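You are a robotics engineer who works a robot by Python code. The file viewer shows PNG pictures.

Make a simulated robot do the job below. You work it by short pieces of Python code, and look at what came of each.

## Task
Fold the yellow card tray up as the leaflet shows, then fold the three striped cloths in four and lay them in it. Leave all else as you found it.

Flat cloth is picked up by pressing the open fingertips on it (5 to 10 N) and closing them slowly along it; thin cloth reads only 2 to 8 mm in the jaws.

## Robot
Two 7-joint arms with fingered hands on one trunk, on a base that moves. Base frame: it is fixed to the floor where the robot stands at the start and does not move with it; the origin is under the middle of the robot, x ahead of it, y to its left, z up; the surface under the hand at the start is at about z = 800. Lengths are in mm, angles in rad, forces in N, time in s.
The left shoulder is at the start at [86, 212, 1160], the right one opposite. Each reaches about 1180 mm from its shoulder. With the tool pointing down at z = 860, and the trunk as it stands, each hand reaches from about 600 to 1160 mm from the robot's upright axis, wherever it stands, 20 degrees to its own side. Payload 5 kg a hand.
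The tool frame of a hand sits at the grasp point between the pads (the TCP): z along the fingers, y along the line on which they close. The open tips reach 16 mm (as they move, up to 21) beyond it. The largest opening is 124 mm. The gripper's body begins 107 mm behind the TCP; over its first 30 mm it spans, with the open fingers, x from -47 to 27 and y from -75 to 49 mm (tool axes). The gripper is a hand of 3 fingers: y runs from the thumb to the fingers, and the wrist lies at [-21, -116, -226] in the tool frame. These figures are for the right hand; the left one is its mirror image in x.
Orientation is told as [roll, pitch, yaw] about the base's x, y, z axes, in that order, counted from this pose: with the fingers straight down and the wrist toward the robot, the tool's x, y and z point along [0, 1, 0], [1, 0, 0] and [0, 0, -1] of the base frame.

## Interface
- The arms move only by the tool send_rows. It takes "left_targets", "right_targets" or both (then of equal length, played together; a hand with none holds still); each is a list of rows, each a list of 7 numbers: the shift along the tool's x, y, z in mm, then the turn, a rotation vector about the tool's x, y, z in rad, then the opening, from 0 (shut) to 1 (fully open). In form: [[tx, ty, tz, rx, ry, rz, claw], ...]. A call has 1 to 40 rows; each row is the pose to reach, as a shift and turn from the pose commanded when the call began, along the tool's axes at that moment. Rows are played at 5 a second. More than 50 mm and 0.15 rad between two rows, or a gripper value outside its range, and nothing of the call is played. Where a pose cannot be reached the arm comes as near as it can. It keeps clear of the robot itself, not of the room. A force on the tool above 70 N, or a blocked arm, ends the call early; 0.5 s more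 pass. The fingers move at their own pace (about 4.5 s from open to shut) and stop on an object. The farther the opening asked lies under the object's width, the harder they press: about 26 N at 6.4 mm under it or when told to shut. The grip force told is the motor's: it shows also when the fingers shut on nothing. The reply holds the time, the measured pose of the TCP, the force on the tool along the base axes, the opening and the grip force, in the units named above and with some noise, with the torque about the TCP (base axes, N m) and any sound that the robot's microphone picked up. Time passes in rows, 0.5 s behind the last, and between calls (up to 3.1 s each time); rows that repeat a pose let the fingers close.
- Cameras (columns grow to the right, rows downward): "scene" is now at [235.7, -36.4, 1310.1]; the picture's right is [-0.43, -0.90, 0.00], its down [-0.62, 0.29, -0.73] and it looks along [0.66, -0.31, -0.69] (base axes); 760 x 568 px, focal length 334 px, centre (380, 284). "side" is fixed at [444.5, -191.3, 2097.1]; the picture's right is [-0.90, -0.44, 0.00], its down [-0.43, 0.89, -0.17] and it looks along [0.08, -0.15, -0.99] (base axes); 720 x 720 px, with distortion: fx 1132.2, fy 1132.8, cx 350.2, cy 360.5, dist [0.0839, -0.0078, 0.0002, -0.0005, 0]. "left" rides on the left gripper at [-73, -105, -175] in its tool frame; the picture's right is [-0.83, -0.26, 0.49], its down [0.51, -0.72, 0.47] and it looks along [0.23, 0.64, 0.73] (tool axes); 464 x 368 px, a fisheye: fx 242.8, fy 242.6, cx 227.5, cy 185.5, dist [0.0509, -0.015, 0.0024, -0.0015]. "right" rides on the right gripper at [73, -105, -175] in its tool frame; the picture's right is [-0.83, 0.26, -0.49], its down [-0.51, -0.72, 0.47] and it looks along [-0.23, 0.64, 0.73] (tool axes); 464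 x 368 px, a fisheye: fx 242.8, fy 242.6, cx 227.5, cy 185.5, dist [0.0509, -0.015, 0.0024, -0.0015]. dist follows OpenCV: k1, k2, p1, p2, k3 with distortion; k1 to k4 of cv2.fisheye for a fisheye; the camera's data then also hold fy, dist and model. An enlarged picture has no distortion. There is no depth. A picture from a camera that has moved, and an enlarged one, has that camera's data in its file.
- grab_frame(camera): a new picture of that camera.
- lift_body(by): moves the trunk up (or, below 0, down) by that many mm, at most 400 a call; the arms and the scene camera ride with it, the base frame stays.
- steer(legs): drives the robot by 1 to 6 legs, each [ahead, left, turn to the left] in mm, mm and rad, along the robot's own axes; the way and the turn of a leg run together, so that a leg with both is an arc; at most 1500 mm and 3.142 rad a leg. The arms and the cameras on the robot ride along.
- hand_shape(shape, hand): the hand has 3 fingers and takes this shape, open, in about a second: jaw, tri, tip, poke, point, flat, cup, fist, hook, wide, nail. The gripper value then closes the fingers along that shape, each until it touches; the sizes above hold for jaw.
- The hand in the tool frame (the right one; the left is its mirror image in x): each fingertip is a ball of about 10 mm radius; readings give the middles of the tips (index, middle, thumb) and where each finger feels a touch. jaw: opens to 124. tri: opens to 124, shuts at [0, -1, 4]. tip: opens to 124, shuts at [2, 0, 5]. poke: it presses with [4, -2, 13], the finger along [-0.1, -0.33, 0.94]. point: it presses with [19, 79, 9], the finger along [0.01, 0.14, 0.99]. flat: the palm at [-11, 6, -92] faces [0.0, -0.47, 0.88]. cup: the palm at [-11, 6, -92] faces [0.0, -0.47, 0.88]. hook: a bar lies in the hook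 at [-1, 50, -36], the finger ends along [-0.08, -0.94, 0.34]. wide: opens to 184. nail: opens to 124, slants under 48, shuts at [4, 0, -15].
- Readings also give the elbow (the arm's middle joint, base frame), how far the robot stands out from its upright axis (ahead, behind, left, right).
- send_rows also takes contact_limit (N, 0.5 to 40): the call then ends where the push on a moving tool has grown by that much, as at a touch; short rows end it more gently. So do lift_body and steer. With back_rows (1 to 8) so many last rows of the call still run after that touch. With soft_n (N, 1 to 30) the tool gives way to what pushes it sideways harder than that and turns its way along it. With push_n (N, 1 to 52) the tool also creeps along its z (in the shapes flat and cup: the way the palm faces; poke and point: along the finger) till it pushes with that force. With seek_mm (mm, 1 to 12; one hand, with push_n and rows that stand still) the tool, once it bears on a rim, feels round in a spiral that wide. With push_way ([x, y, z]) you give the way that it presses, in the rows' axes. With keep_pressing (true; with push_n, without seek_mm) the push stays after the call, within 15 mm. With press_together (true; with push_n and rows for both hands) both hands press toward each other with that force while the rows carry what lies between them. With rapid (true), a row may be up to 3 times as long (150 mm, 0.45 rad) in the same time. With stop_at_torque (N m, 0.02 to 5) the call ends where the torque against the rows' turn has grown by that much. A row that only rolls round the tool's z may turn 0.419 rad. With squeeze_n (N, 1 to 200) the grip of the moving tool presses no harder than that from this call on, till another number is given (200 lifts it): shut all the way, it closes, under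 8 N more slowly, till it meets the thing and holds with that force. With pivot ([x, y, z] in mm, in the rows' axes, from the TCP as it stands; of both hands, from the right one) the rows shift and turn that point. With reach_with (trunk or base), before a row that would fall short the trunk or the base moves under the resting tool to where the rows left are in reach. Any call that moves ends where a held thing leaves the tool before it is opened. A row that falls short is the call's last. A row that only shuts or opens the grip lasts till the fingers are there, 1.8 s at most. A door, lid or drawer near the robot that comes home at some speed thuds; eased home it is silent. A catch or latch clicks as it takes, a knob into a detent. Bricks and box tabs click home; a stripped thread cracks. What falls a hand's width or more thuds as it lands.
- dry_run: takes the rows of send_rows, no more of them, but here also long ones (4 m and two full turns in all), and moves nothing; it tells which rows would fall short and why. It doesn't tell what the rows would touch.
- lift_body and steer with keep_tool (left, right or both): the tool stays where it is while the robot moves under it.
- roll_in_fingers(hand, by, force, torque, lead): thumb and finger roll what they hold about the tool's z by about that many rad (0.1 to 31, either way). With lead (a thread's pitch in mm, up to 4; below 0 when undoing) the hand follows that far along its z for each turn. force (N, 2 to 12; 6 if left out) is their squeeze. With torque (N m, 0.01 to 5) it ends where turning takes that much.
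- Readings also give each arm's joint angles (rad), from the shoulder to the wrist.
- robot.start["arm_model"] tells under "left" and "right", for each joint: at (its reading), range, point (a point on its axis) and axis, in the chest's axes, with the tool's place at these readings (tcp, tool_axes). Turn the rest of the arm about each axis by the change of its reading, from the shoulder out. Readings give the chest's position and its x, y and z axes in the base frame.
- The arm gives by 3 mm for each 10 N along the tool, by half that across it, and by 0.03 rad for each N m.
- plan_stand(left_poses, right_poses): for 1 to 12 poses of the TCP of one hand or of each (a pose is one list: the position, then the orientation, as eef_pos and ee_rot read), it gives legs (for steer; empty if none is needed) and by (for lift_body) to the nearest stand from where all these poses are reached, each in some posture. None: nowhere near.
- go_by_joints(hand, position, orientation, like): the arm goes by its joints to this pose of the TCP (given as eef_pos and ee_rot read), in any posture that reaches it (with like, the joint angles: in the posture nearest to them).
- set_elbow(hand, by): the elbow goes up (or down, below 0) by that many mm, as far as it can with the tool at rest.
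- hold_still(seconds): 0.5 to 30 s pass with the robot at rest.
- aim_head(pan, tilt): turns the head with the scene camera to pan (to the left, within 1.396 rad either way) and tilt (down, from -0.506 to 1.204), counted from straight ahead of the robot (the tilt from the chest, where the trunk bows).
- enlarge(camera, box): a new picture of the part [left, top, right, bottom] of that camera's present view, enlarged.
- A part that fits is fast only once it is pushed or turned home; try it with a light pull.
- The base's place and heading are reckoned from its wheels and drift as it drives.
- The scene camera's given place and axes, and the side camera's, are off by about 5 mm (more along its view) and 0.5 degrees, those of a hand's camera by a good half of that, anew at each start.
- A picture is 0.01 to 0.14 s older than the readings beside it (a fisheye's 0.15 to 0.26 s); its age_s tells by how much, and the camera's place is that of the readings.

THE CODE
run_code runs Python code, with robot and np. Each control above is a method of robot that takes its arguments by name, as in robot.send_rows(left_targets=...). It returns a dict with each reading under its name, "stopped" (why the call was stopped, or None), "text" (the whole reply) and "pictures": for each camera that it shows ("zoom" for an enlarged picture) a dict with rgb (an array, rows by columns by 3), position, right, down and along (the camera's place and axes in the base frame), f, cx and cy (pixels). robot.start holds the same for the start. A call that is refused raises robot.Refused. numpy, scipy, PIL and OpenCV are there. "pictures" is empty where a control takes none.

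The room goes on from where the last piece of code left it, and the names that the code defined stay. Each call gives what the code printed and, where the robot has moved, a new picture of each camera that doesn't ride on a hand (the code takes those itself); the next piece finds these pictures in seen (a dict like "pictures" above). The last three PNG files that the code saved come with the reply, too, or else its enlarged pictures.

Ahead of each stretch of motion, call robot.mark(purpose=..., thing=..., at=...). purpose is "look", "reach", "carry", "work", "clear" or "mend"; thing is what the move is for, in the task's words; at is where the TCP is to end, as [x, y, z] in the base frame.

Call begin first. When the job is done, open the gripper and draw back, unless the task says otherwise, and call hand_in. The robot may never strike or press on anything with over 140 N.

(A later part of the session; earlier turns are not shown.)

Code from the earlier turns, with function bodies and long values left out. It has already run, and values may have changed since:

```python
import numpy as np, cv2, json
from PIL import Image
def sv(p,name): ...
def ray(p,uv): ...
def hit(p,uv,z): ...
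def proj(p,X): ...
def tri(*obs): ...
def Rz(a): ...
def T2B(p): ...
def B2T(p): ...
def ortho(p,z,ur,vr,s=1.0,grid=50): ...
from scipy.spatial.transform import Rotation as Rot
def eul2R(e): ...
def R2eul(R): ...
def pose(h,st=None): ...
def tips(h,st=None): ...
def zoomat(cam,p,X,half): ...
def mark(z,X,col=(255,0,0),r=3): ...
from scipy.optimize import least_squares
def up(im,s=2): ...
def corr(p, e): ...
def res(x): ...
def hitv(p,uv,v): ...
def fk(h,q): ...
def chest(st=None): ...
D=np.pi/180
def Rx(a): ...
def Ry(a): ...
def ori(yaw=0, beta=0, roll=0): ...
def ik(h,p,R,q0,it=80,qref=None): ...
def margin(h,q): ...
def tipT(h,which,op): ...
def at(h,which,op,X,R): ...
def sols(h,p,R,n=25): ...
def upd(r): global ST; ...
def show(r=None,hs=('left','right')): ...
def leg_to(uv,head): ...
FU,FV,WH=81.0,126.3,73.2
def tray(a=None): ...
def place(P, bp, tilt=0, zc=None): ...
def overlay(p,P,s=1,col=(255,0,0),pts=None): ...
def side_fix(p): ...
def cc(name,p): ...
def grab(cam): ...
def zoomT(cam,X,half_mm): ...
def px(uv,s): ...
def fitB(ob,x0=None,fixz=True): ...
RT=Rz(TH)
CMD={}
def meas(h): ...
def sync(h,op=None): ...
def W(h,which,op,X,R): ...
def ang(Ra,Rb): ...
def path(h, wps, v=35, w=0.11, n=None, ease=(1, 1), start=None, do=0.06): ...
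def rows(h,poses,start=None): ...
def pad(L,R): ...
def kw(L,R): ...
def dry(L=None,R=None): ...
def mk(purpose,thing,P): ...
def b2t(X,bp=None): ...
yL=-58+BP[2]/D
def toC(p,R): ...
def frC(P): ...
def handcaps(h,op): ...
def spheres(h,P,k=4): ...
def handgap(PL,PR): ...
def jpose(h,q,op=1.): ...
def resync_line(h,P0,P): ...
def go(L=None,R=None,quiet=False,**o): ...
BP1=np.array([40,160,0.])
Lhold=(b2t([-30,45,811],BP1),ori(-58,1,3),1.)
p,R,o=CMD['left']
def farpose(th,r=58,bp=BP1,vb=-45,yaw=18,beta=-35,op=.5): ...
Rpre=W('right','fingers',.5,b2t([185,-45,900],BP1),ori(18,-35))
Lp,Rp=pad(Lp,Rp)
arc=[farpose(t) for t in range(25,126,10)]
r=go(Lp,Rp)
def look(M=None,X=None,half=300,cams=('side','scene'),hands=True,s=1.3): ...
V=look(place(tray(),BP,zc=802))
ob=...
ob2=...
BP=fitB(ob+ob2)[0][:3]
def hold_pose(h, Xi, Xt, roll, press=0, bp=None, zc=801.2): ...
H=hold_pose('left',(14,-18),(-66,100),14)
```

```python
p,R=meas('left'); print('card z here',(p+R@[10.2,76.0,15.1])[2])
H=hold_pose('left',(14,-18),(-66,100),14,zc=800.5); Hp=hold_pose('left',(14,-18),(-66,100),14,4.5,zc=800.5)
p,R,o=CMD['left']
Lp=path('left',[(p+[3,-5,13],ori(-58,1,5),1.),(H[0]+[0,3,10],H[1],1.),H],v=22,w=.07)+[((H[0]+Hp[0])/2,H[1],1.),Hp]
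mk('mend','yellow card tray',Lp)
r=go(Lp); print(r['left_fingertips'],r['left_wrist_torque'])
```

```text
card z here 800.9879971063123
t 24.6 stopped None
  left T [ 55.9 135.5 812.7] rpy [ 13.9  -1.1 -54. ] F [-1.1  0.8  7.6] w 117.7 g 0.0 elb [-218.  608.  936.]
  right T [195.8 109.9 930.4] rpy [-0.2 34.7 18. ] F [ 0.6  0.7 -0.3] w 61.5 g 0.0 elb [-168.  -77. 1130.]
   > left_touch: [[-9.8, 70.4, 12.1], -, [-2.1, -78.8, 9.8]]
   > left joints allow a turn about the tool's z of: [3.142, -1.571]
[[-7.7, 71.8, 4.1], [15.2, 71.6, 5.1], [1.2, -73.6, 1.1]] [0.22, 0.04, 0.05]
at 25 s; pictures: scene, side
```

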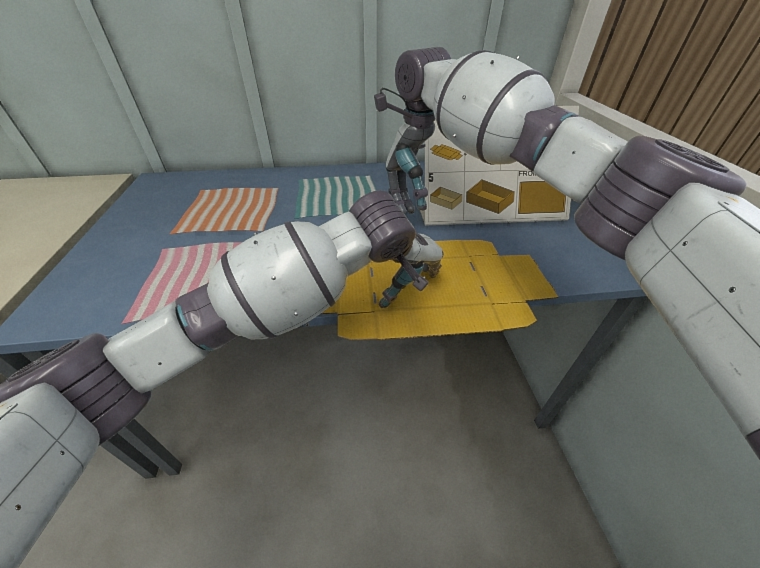

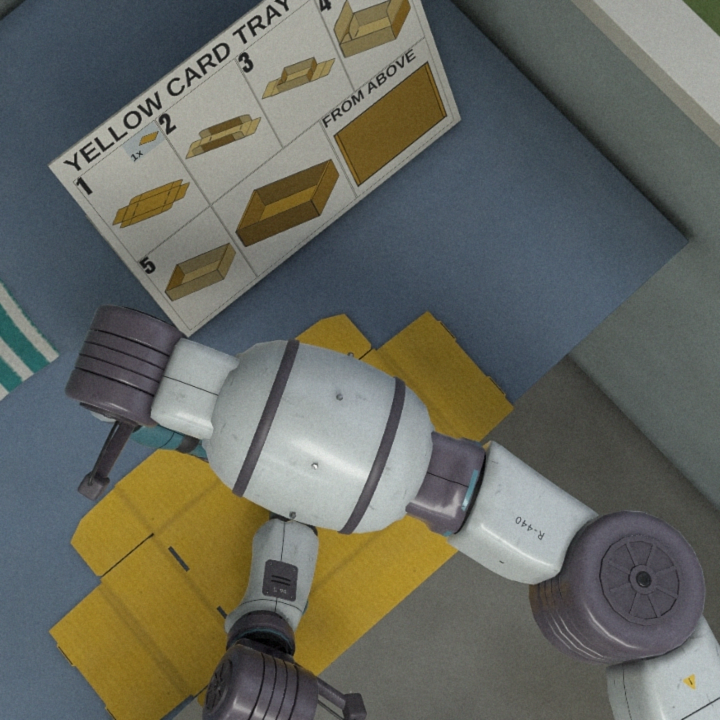

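```python
def pitch_about(P,pt,axis,a):
    Q=Rot.from_rotvec(np.array(axis,float)/np.linalg.norm(axis)*a).as_matrix(); pt=np.array(pt,float)
    return (pt+Q@(P[0]-pt),Q@P[1],P[2])
Hp=CMD['left']; 
H1=pitch_about(Hp,Hp[0]+Hp[1]@[0,-20,0],Hp[1][:,0],1.4*D)
print((H1[0]+H1[1]@[-9,71,4])[2]-(Hp[0]+Hp[1]@[-9,71,4])[2],(H1[0]+H1[1]@[0,-72,2])[2]-(Hp[0]+Hp[1]@[0,-72,2])[2])
def carry(P,b0,b1):
    Q=Rz(b1[2]-b0[2]); return (Q@(P[0]-[b0[0],b0[1],0])+[b1[0],b1[1],0],Q@P[1],P[2])
H2=carry(H1,BP,BP1+[-1,2,0])
Lp=[H1]+path('left',[H2],v=16,start=H1)
mk('carry','yellow card tray',Lp)
r=go(Lp); print(r['left_fingertips'],np.array(r['left_wrist_torque'])@RT)
V=look(place(tray(),BP1,zc=802),X=[40,160,820])
```

```text
-2.1587625829287163 1.2319140340731565
t 26.9 stopped None
  left T [ 16.3 203.5 814.3] rpy [ 14.   -0.1 -52.2] F [ 0.7 -2.3 11.5] w 113.7 g 0.0 elb [-243.  673.  933.]
  right T [195.6 109.6 930.8] rpy [-0.2 34.7 18. ] F [ 0.7  0.4 -0.2] w 61.5 g 0.0 elb [-168.  -77. 1129.]
   > left_touch: [[-9.8, 70.5, 11.8], -, [-7.1, -76.4, 12.1]]
   > left joints allow a turn about the tool's z of: [3.491, -2.094]
[[-8.5, 70.2, 4.3], [15.2, 72.5, 5.3], [-1.7, -66.8, 2.8]] [0.2 0.2 0. ]
at 30 s; pictures: scene, side, a.png, b.png, c.png
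```

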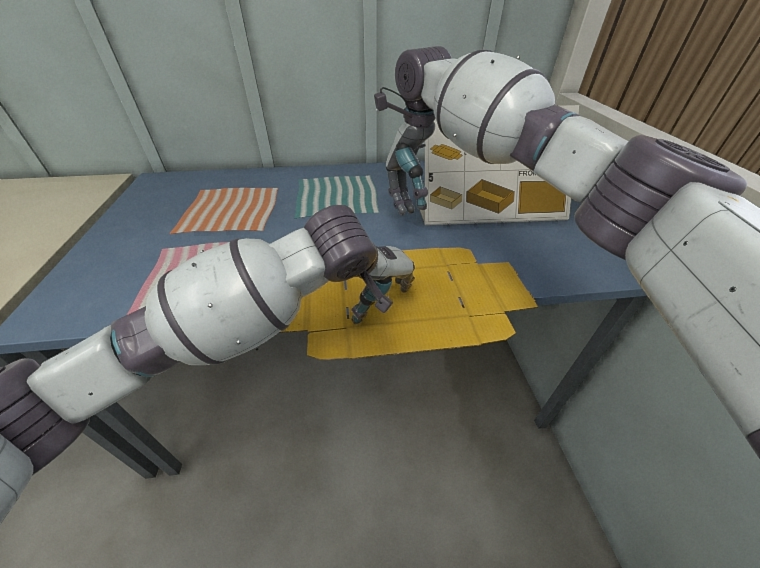

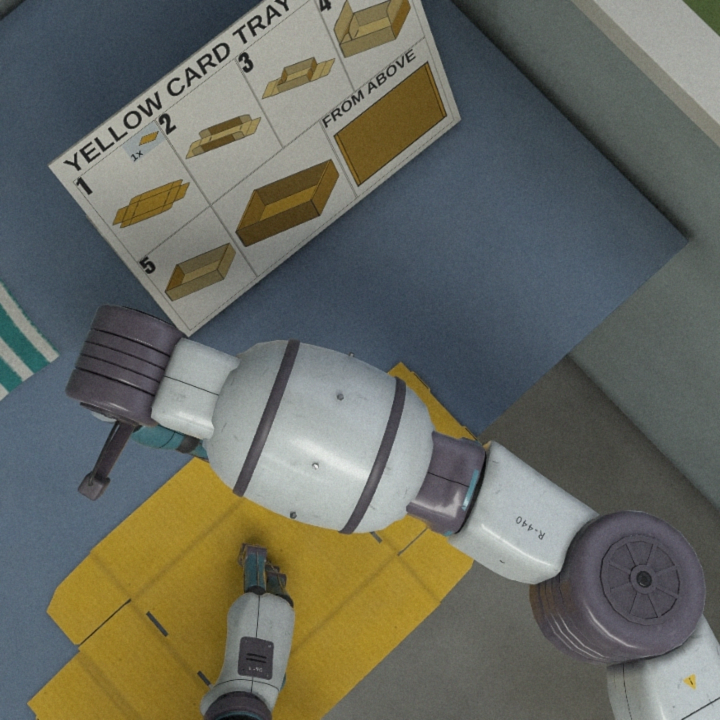

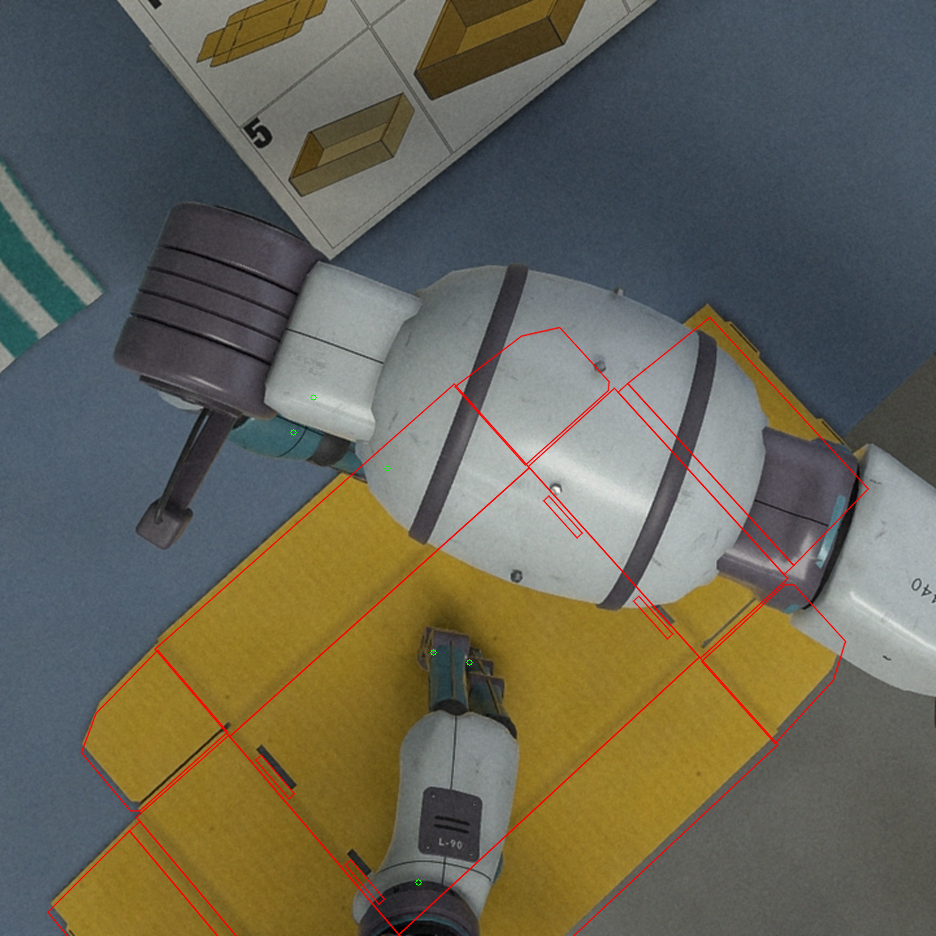

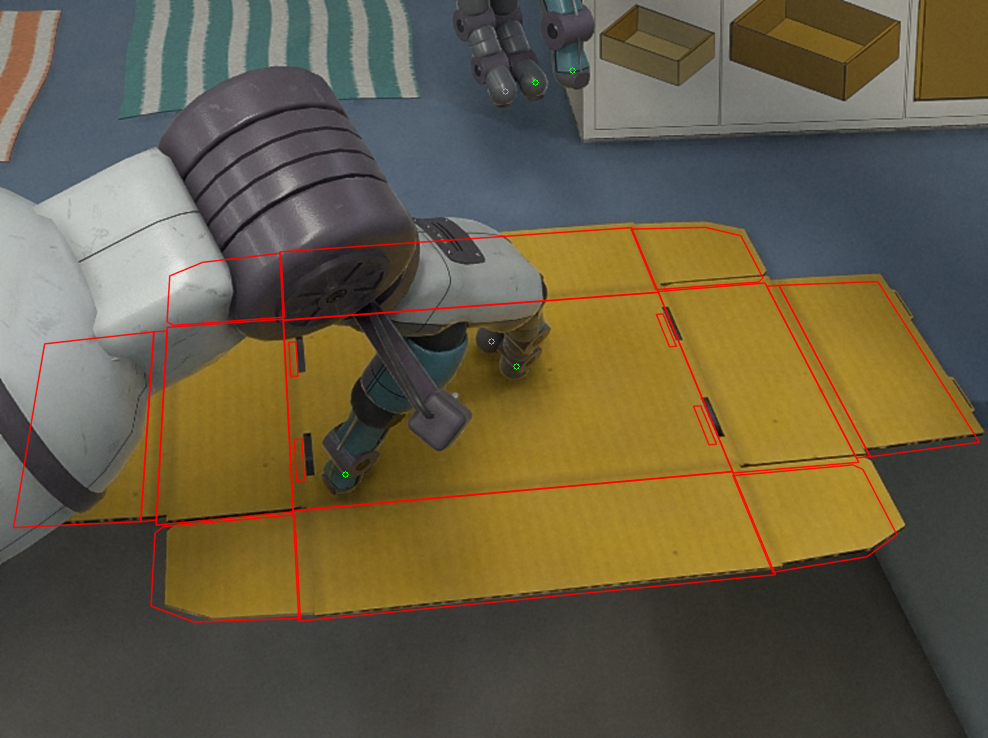

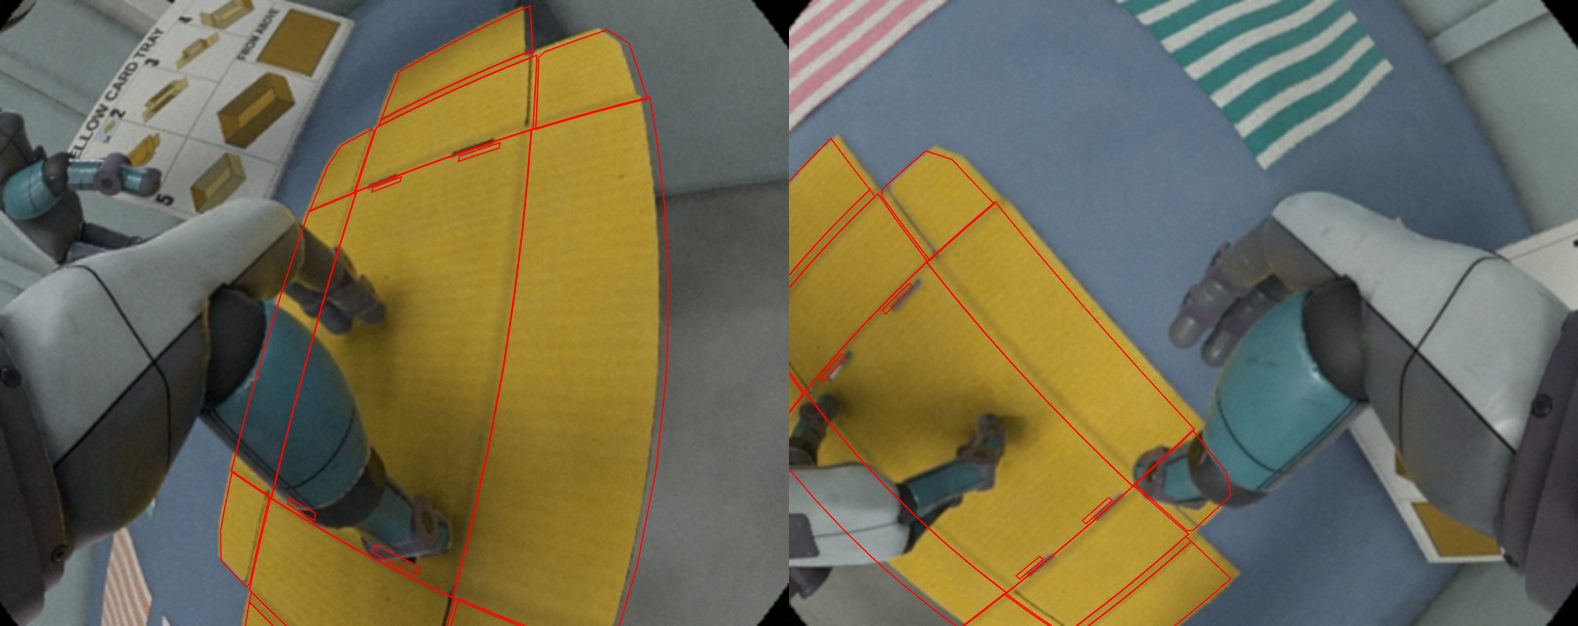

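```python
ob=[(V['side'],k,px(uv,1.3)) for k,uv in {'L inner far':(51,904),'L ear far tip':(83,744),'R inner far':(708,303),'R floor near':(704,646),'L floor far':(228,725)}.items()]
ob2=[(V['scene'],k,px(uv,1.3)) for k,uv in {'L ear near tip':(165,600),'R ear near tip':(905,523),'R inner far':(881,274),'R floor near':(741,465),'R floor far':(661,284),'L floor near':(295,510),'R inner near':(984,433)}.items()]
with np.printoptions(precision=3): print(fitB(ob),fitB(ob2))
BP=fitB(ob+ob2)[0][:3]
ZM=799.6   # mid-plane of the card lying on the table
IDX=np.array([8.5,36.3,4.0])
def farpose(th,s=11,vb=-40,yaw=18,beta=-35,op=.5,off=(0,0)):
    t=th*D; w=np.array([np.cos(t),np.sin(t)]); nout=np.array([np.sin(t),-np.cos(t)]); E=np.array([FU,ZM])+WH*w+1.5*nout
    a=min(max(th,57),180)*D; d=np.array([np.cos(a),np.sin(a)]); n=np.array([np.sin(a),-np.cos(a)])
    X=E-s*d+9.0*n+off; R=ori(yaw+BP[2]/D,beta)
    return (b2t([X[0],vb,X[1]])-R@IDX,R,op)
H2=CMD['left']; EDGE=np.array([2.,160,798.])
def rock(a): return pitch_about(H2,EDGE,[0,-1,0],a*D)
Lp=path('left',[rock(13)],n=6)
Rp=path('right',[farpose(26,off=(32,30)),farpose(26,off=(20,2)),farpose(26,off=(3,0))],v=18)
Lp,Rp=pad(Lp,Rp); print(len(Rp),min(handgap(a,b)[0] for a,b in zip(Lp,Rp)),[ (P[0]+P[1]@IDX).round() for P in Rp])
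mk('work','far long wall of the tray',Rp)
r=go(Lp,Rp)
V=look(place(tray(),BP,13,zc=801),X=[80,160,830],half=260)
```

```text
(array([ 44.484, 154.395,   0.009, 803.   ]), np.float64(0.5562687427430615)) (array([ 43.339, 155.235,   0.009, 803.   ]), np.float64(1.3997393706909855))
8 70.3 [array([222., 124., 899.]), array([224., 121., 886.]), array([225., 118., 869.]), array([225., 116., 852.]), array([223., 116., 835.]), array([215., 116., 819.]), array([204., 116., 817.]), array([196., 116., 816.])]
t 33.7 stopped None
  left T [ 11.5 203.8 818.2] rpy [ 24.3  -7.9 -52.8] F [-3.2  0.5 13.5] w 108.7 g 0.1 elb [-261.  687.  915.]
  right T [173.5  99.1 840.4] rpy [-0.2 34.8 18.5] F [ 0.7  0.6 -0.3] w 61.5 g 0.0 elb [-184. -105. 1080.]
   > left_touch: [[-13.0, 70.6, 14.1], -, [-6.1, -75.8, 11.8]]
   > left joints allow a turn about the tool's z of: [3.84, -2.269]
   > right joints allow a turn about the tool's z of: [1.745, -0.873]
at 37 s; pictures: scene, side, a.png, b.png, c.png
```

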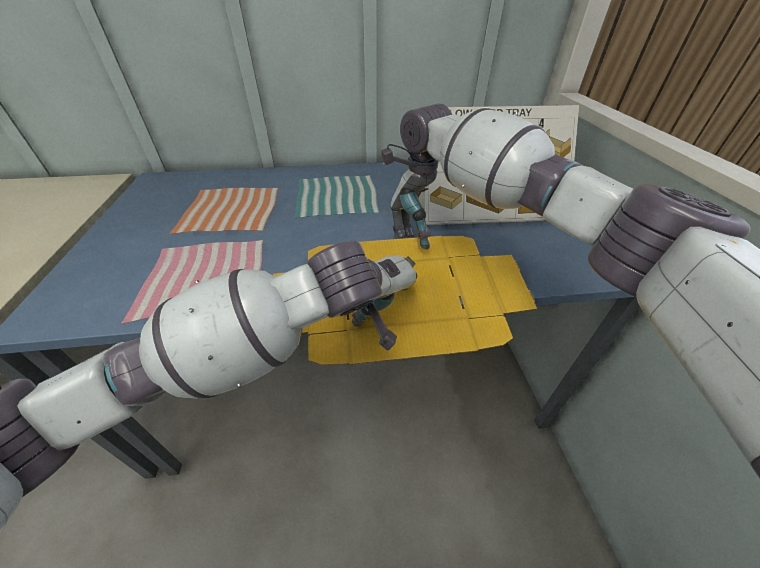

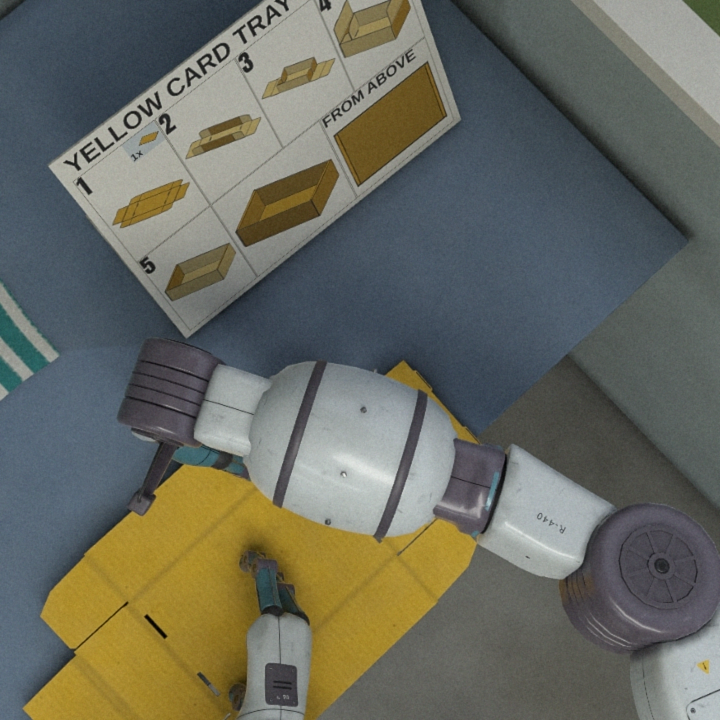

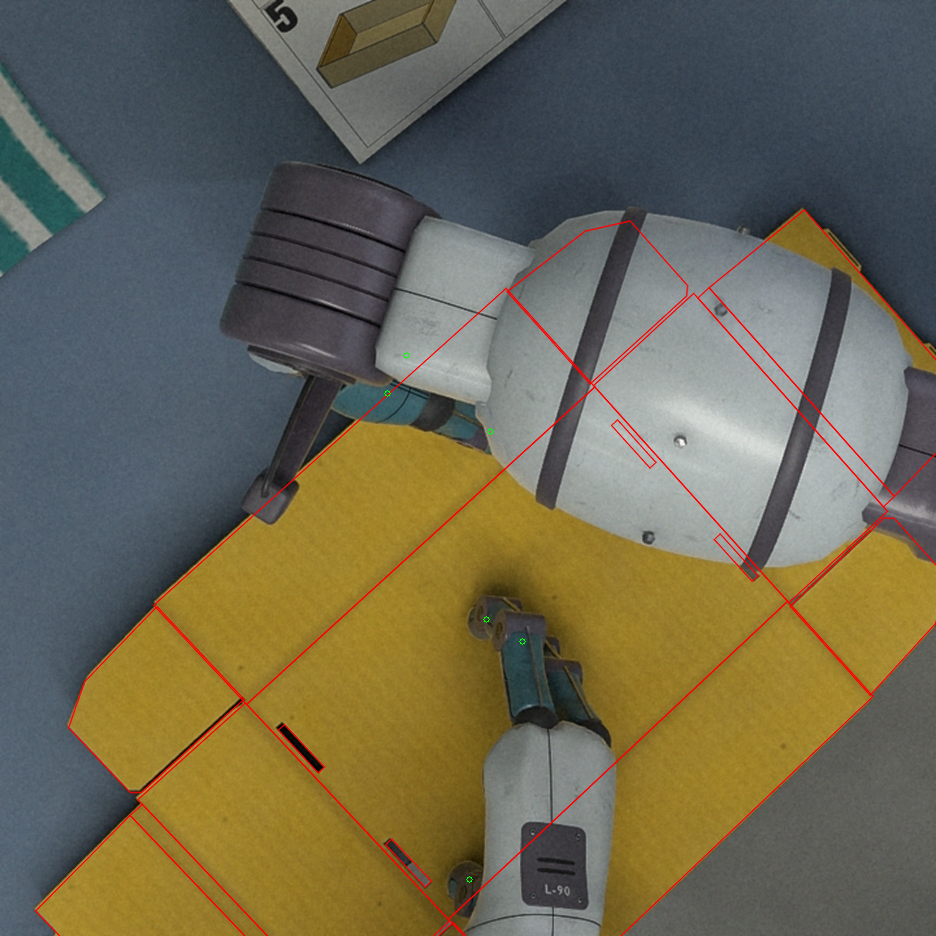

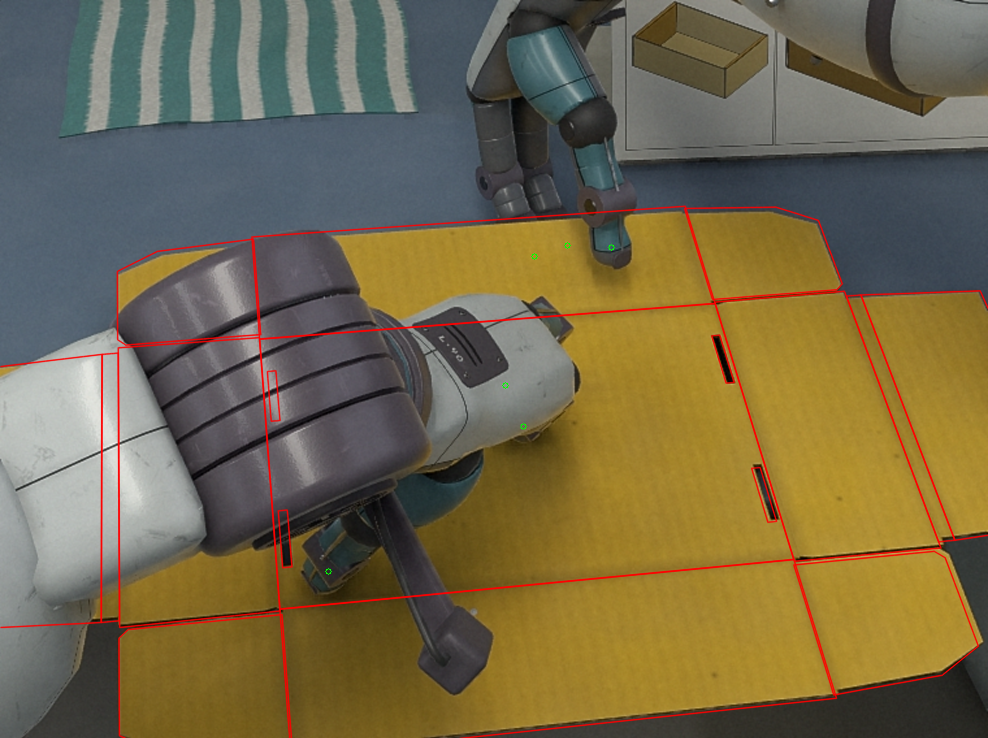

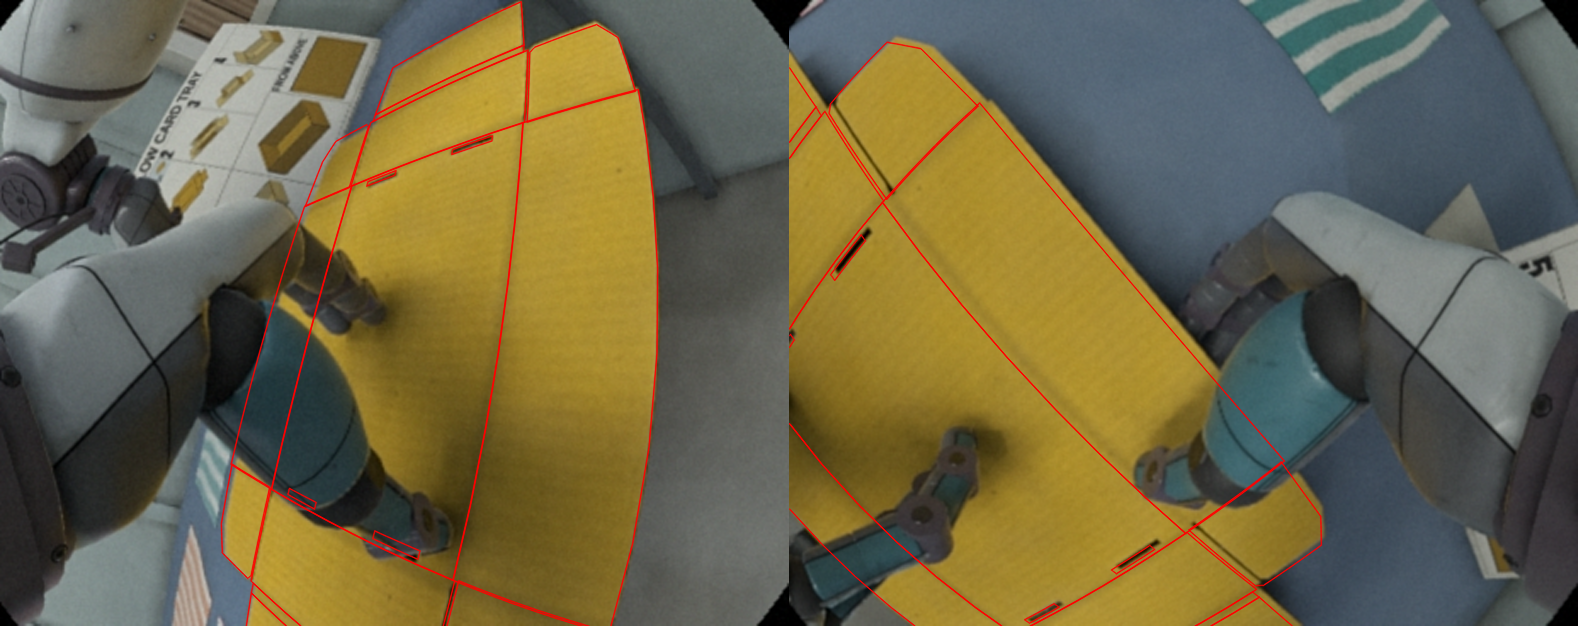

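```python
Lp=path('left',[rock(-1.5)],n=5)
ths=[26,27,29,32,37,44,52,61,70,79,88,97,105,110,112]
Rp=[farpose(t,s=12,off=(2 if i==0 else 0,0)) for i,t in enumerate(ths)]
mk('work','far long wall of the tray',Rp)
r=go(Lp,Rp+[Rp[-1]]); print(r['right_fingertips'])
V=look(place(tray({'far':112}),BP,0,zc=801),X=[80,160,830],half=260)
```

```text
t 41.4 stopped None
  left T [ 16.2 203.4 815. ] rpy [ 12.6  -1.4 -52.3] F [-2.3  1.6 13.8] w 121.8 g 0.1 elb [-247.  678.  931.]
  right T [ 90.9  99.3 886. ] rpy [-0.3 34.4 18.3] F [ 5.2  1.3 -0.7] w 61.8 g 0.0 elb [-221. -179. 1086.]
   > left_touch: [[-13.3, 69.6, 14.0], -, [-2.3, -73.6, 12.3]]
   > right_touch: [[13.5, 40.8, 14.7], -, -]
   > left joints allow a turn about the tool's z of: [1.745, -2.094]
   > right joints allow a turn about the tool's z of: [1.92, -1.571]
[[8.4, 40.0, 5.7], [-15.1, 40.1, 4.3], [0.0, -41.7, 4.2]]
at 41 s; pictures: scene, side, a.png, b.png, c.png
```

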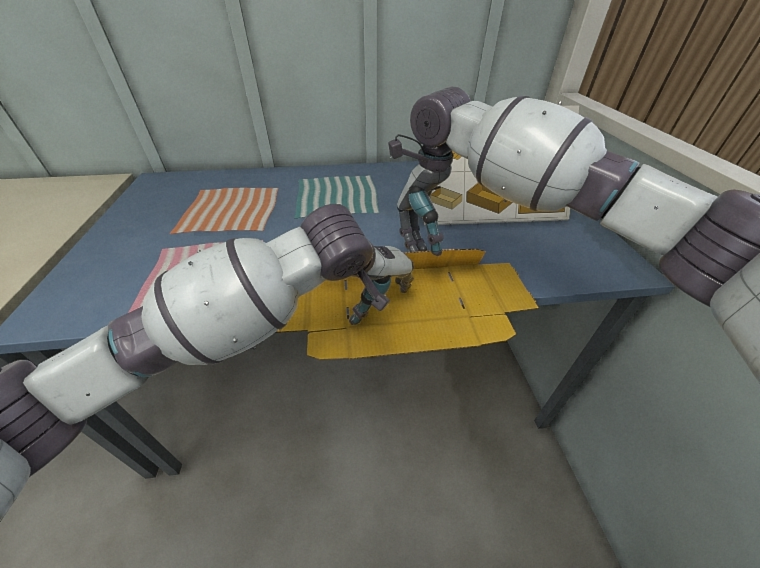

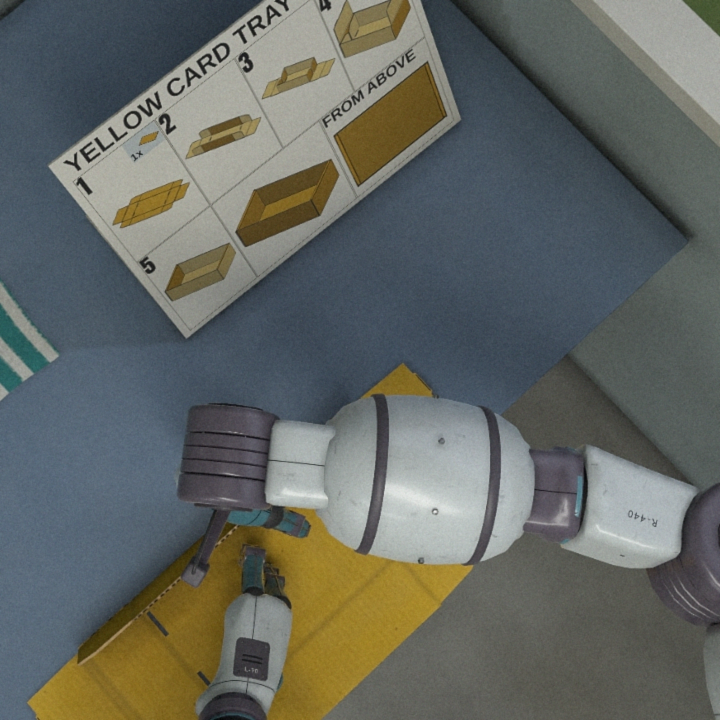

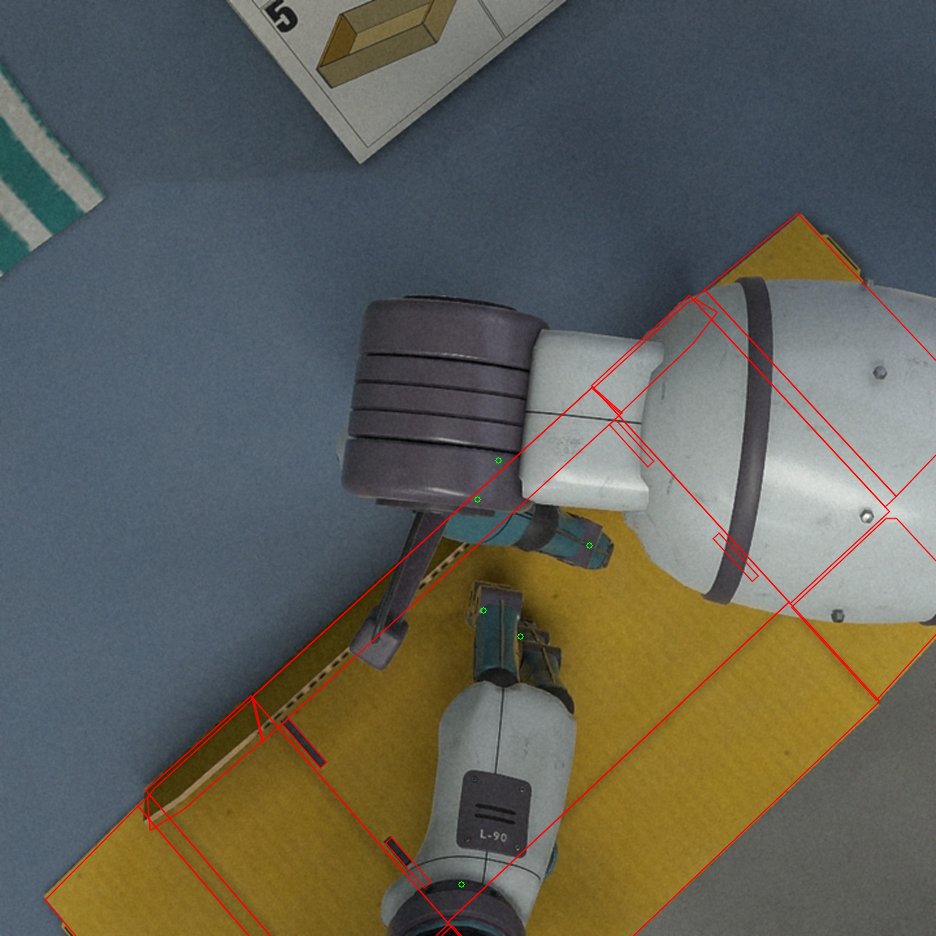

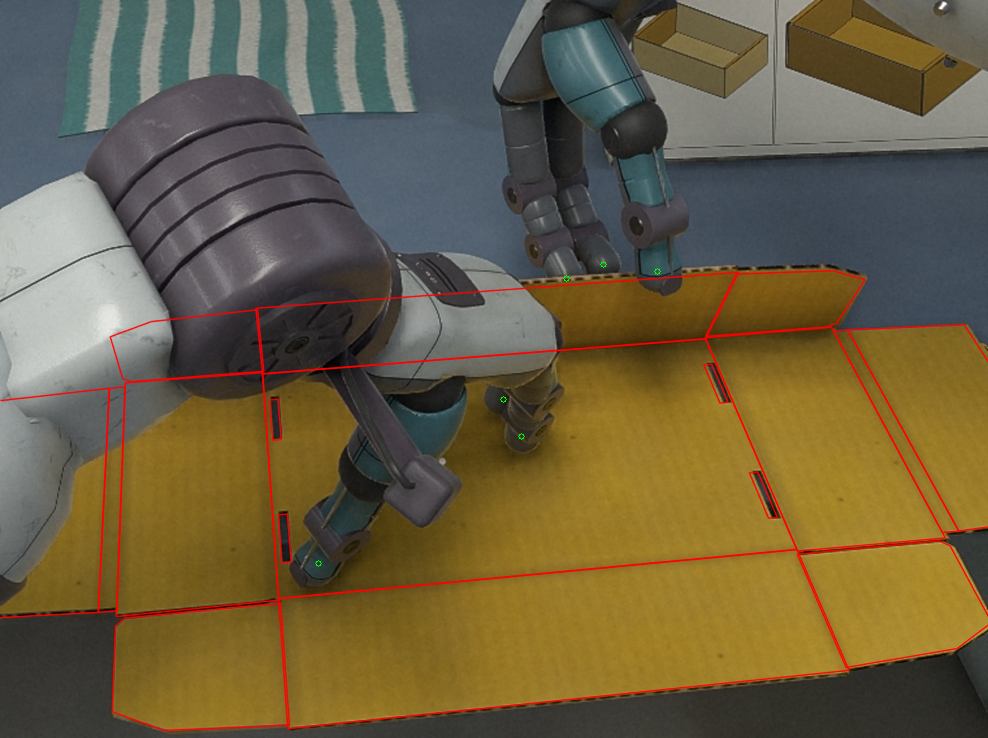

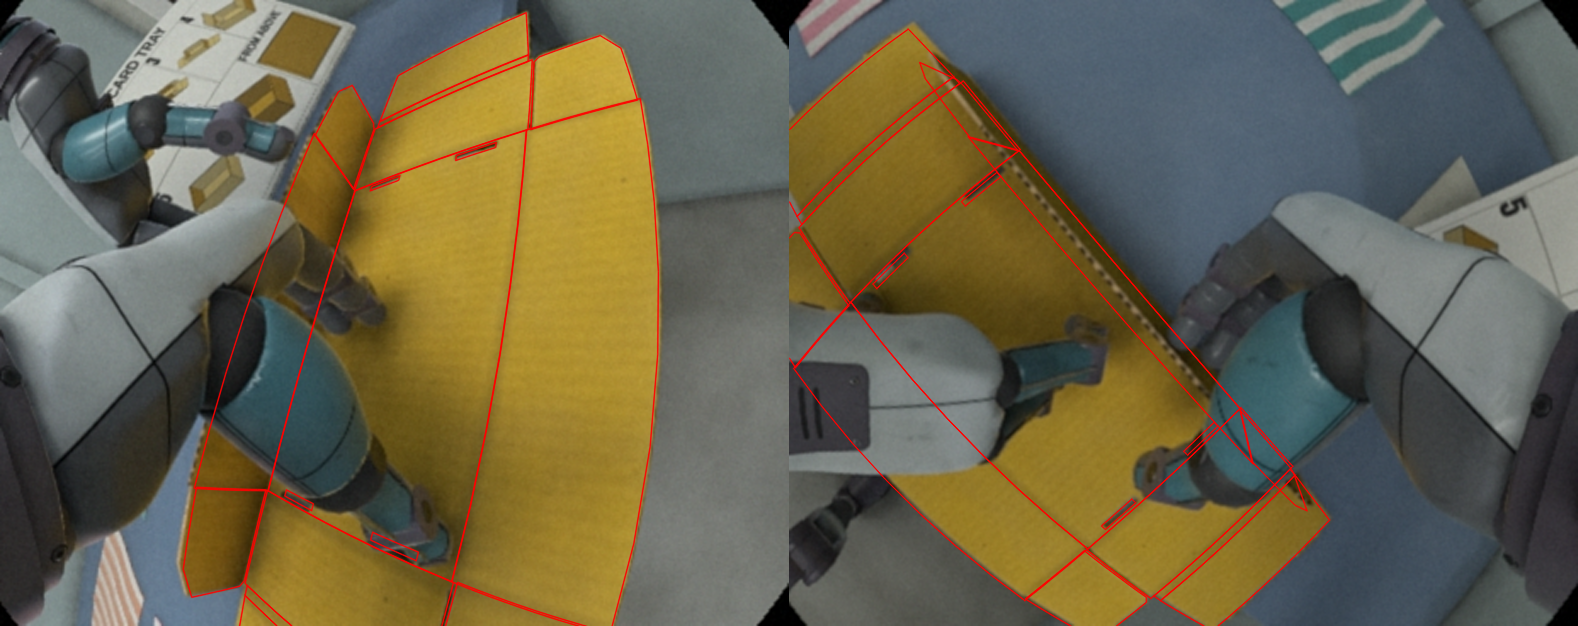

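```python
def hitv(p,uv,v):
    d=ray(p,uv)@RT; o=B2T(p['position']); t=(v-o[1])/d[:,1]; return o+d*t[:,None]
def wall_angle(p,uv,which='far'):
    # angle at which the wall's top edge passes through the pixel
    best=None
    for a in np.arange(30,150,.25):
        X=place(tray({which:a}),BP,zc=ZM)[which][1:3]; e=proj(p,T2B(X)); d=e[1]-e[0]; w=np.array(uv)-e[0]
        dist=abs(d[0]*w[1]-d[1]*w[0])/np.linalg.norm(d)
        if best is None or dist<best[0]: best=(dist,a)
    return best[1]
print(wall_angle(V['side'],px((310,688),1.3)))
Rp=[farpose(t,s=12) for t in (106,96,86,78,74)]
mk('work','far long wall of the tray',Rp)
r=go(None,Rp)
V=look(place(tray({'far':90}),BP,0,zc=ZM),X=[80,200,830],half=200)
```

```text
109.0
t 43.0 stopped None
  left T [ 15.4 204.9 813.6] rpy [ 12.7  -0.6 -52.3] F [-3.   2.7 11.8] w 113.4 g 0.0 elb [-246.  677.  932.]
  right T [129.2  99.3 880. ] rpy [-0.2 34.7 18.4] F [1.8 0.4 0.3] w 62.1 g 0.1 elb [-203. -148. 1091.]
   > left_touch: [[-10.9, 69.0, 11.8], -, [-4.6, -78.6, 11.4]]
   > right_touch: [[11.7, 33.1, 7.4], -, -]
   > right joints allow a turn about the tool's z of: [1.92, -1.396]
at 47 s; pictures: scene, side, a.png, b.png, c.png
```

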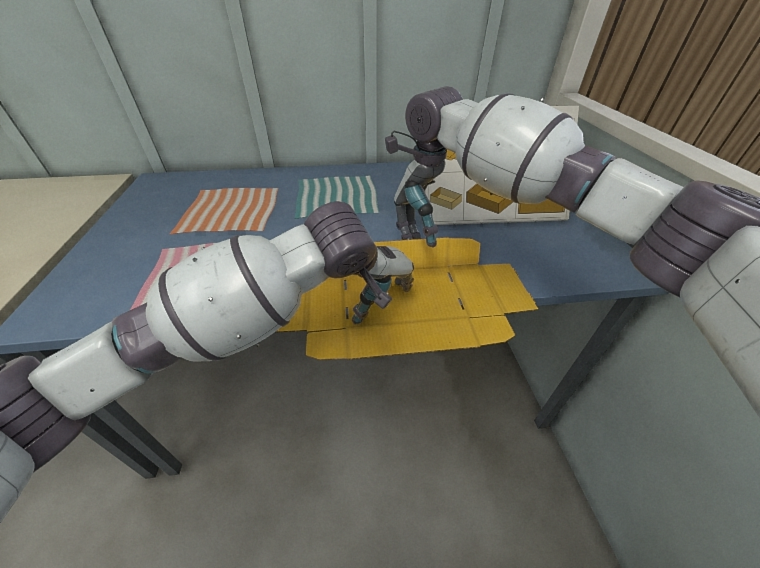

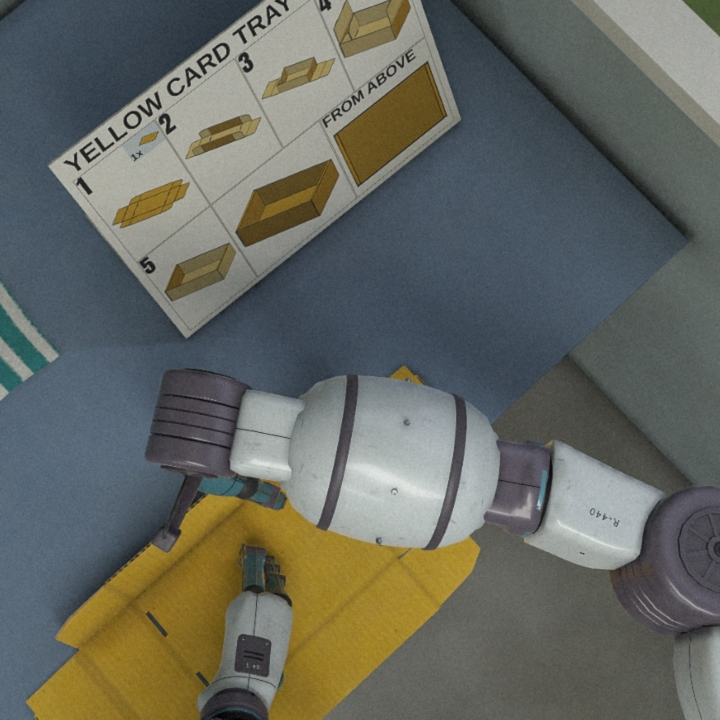

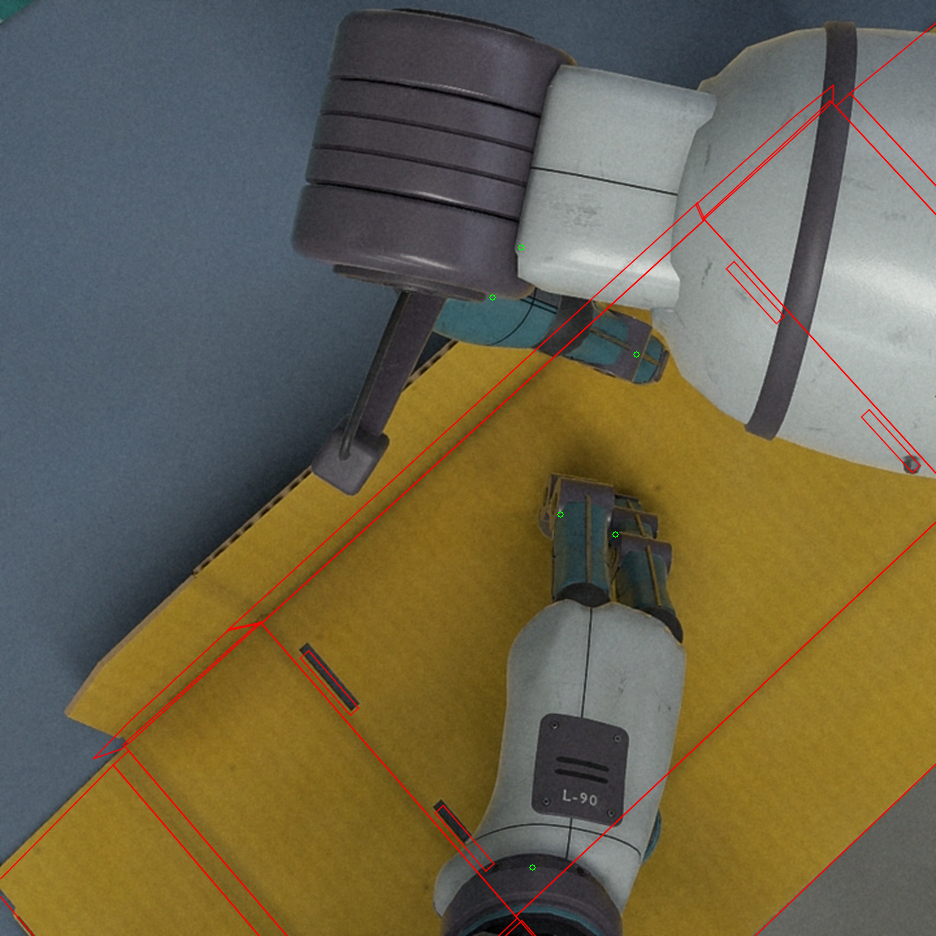

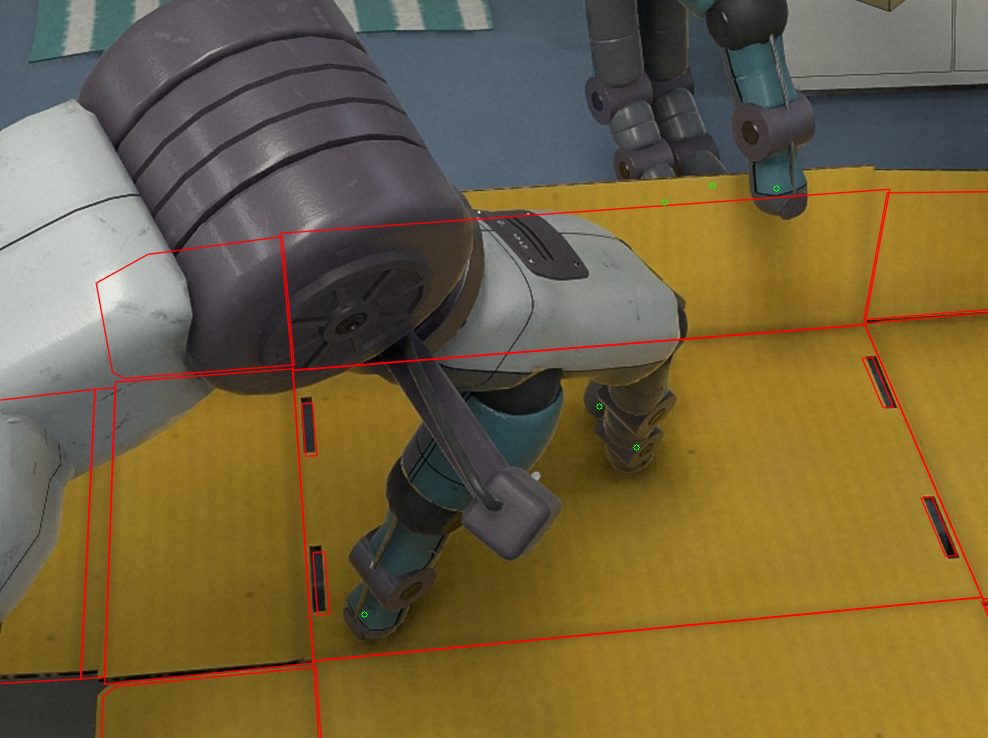

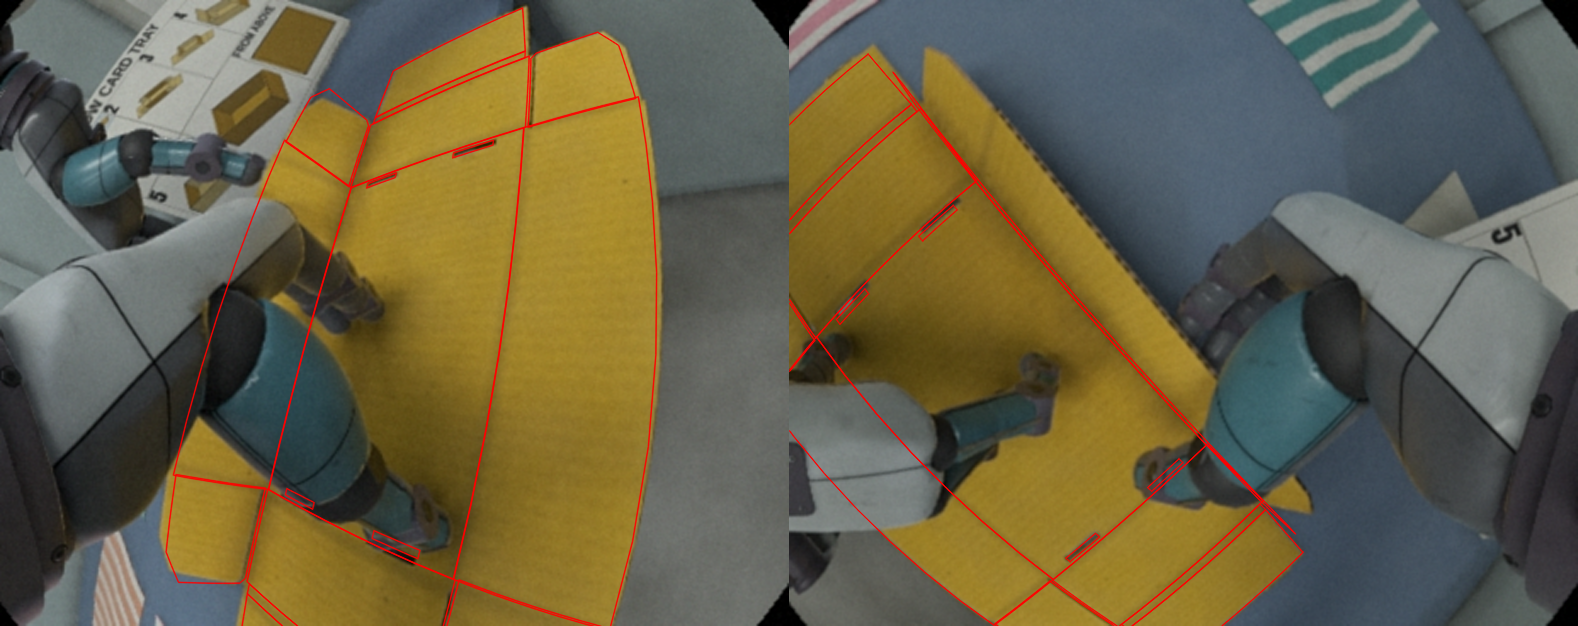

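```python
print(wall_angle(V['side'],px((250,520),1.3)))
IDX=np.array([8.5,39.5,5.5])
def hold_pose(h,Xi,Xt,roll,press=0,bp=None,zc=801.0,bias=2.0):
    sx=1 if h=='right' else -1
    ti=np.array([9.0*sx,71.1,3.8]); tt=np.array([0.2,-72,2.0])
    d=np.array(Xi,float)-Xt; bp=BP if bp is None else bp
    def f(x):
        R=ori(x[0],x[1],roll); w=R@(ti-tt); return [w[2]+1.8+bias,np.arctan2(w[1],w[0])-np.arctan2(d[1],d[0])-bp[2]]
    x=least_squares(f,[np.degrees(np.arctan2(d[1],d[0])),0]).x; R=ori(x[0],x[1],roll)
    return (b2t([Xi[0],Xi[1],zc+8.7-press],bp)-R@ti,R,1.)
H=hold_pose('left',(-23,-28),(-26,115),17,-1); Hp=hold_pose('left',(-23,-28),(-26,115),17,7.5)
Rp=path('right',[farpose(55,s=12,off=(3,0)),farpose(48,s=12,vb=-62,off=(4,0)),farpose(48,s=14,vb=-88,off=(2,0))],v=14)
p,R,o=CMD['left']
Lp=[CMD['left']]+path('left',[(p+[0,0,14],R,1.),(H[0]+[0,0,11],H[1],1.),H],v=20,w=.1)+[((H[0]+Hp[0])/2,H[1],1.),Hp]
def bet(t): return float(np.interp(t,[55,140],[-35,0]))
print([handgap(Hp,farpose(t,s=14,vb=-88,beta=bet(t)))[0] for t in range(60,171,15)], len(Lp),len(Rp))
mk('work','far long wall of the tray',Lp)
r=go(Lp,Rp); print(np.array(r['left_wrist_torque'])@RT)
V=look(place(tray({'far':55}),BP,0,zc=ZM),X=[80,160,830],half=240)
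```

```text
68.25
[np.float64(86.0), np.float64(77.5), np.float64(69.6), np.float64(63.8), np.float64(61.3), np.float64(50.4), np.float64(41.3), np.float64(36.8)] 12 7
t 50.9 stopped None
  left T [ 23.2 196.7 813.2] rpy [ 17.2  -1.1 -84.9] F [ 1.4 -1.2 10.1] w 121.5 g 0.1 elb [-242.  695.  956.]
  right T [152.5  50.5 864. ] rpy [-0.1 34.8 18.5] F [ 0.7  0.7 -0.4] w 62.1 g 0.1 elb [-205. -154. 1089.]
   > left_touch: [[-12.7, 77.6, 11.0], -, [-3.0, -71.9, 10.9]]
   > left joints allow a turn about the tool's z of: [2.967, -2.793]
   > right joints allow a turn about the tool's z of: [1.92, -1.047]
[-0.4 -0.   0.1]
at 51 s; pictures: scene, side, a.png, b.png, c.png
```

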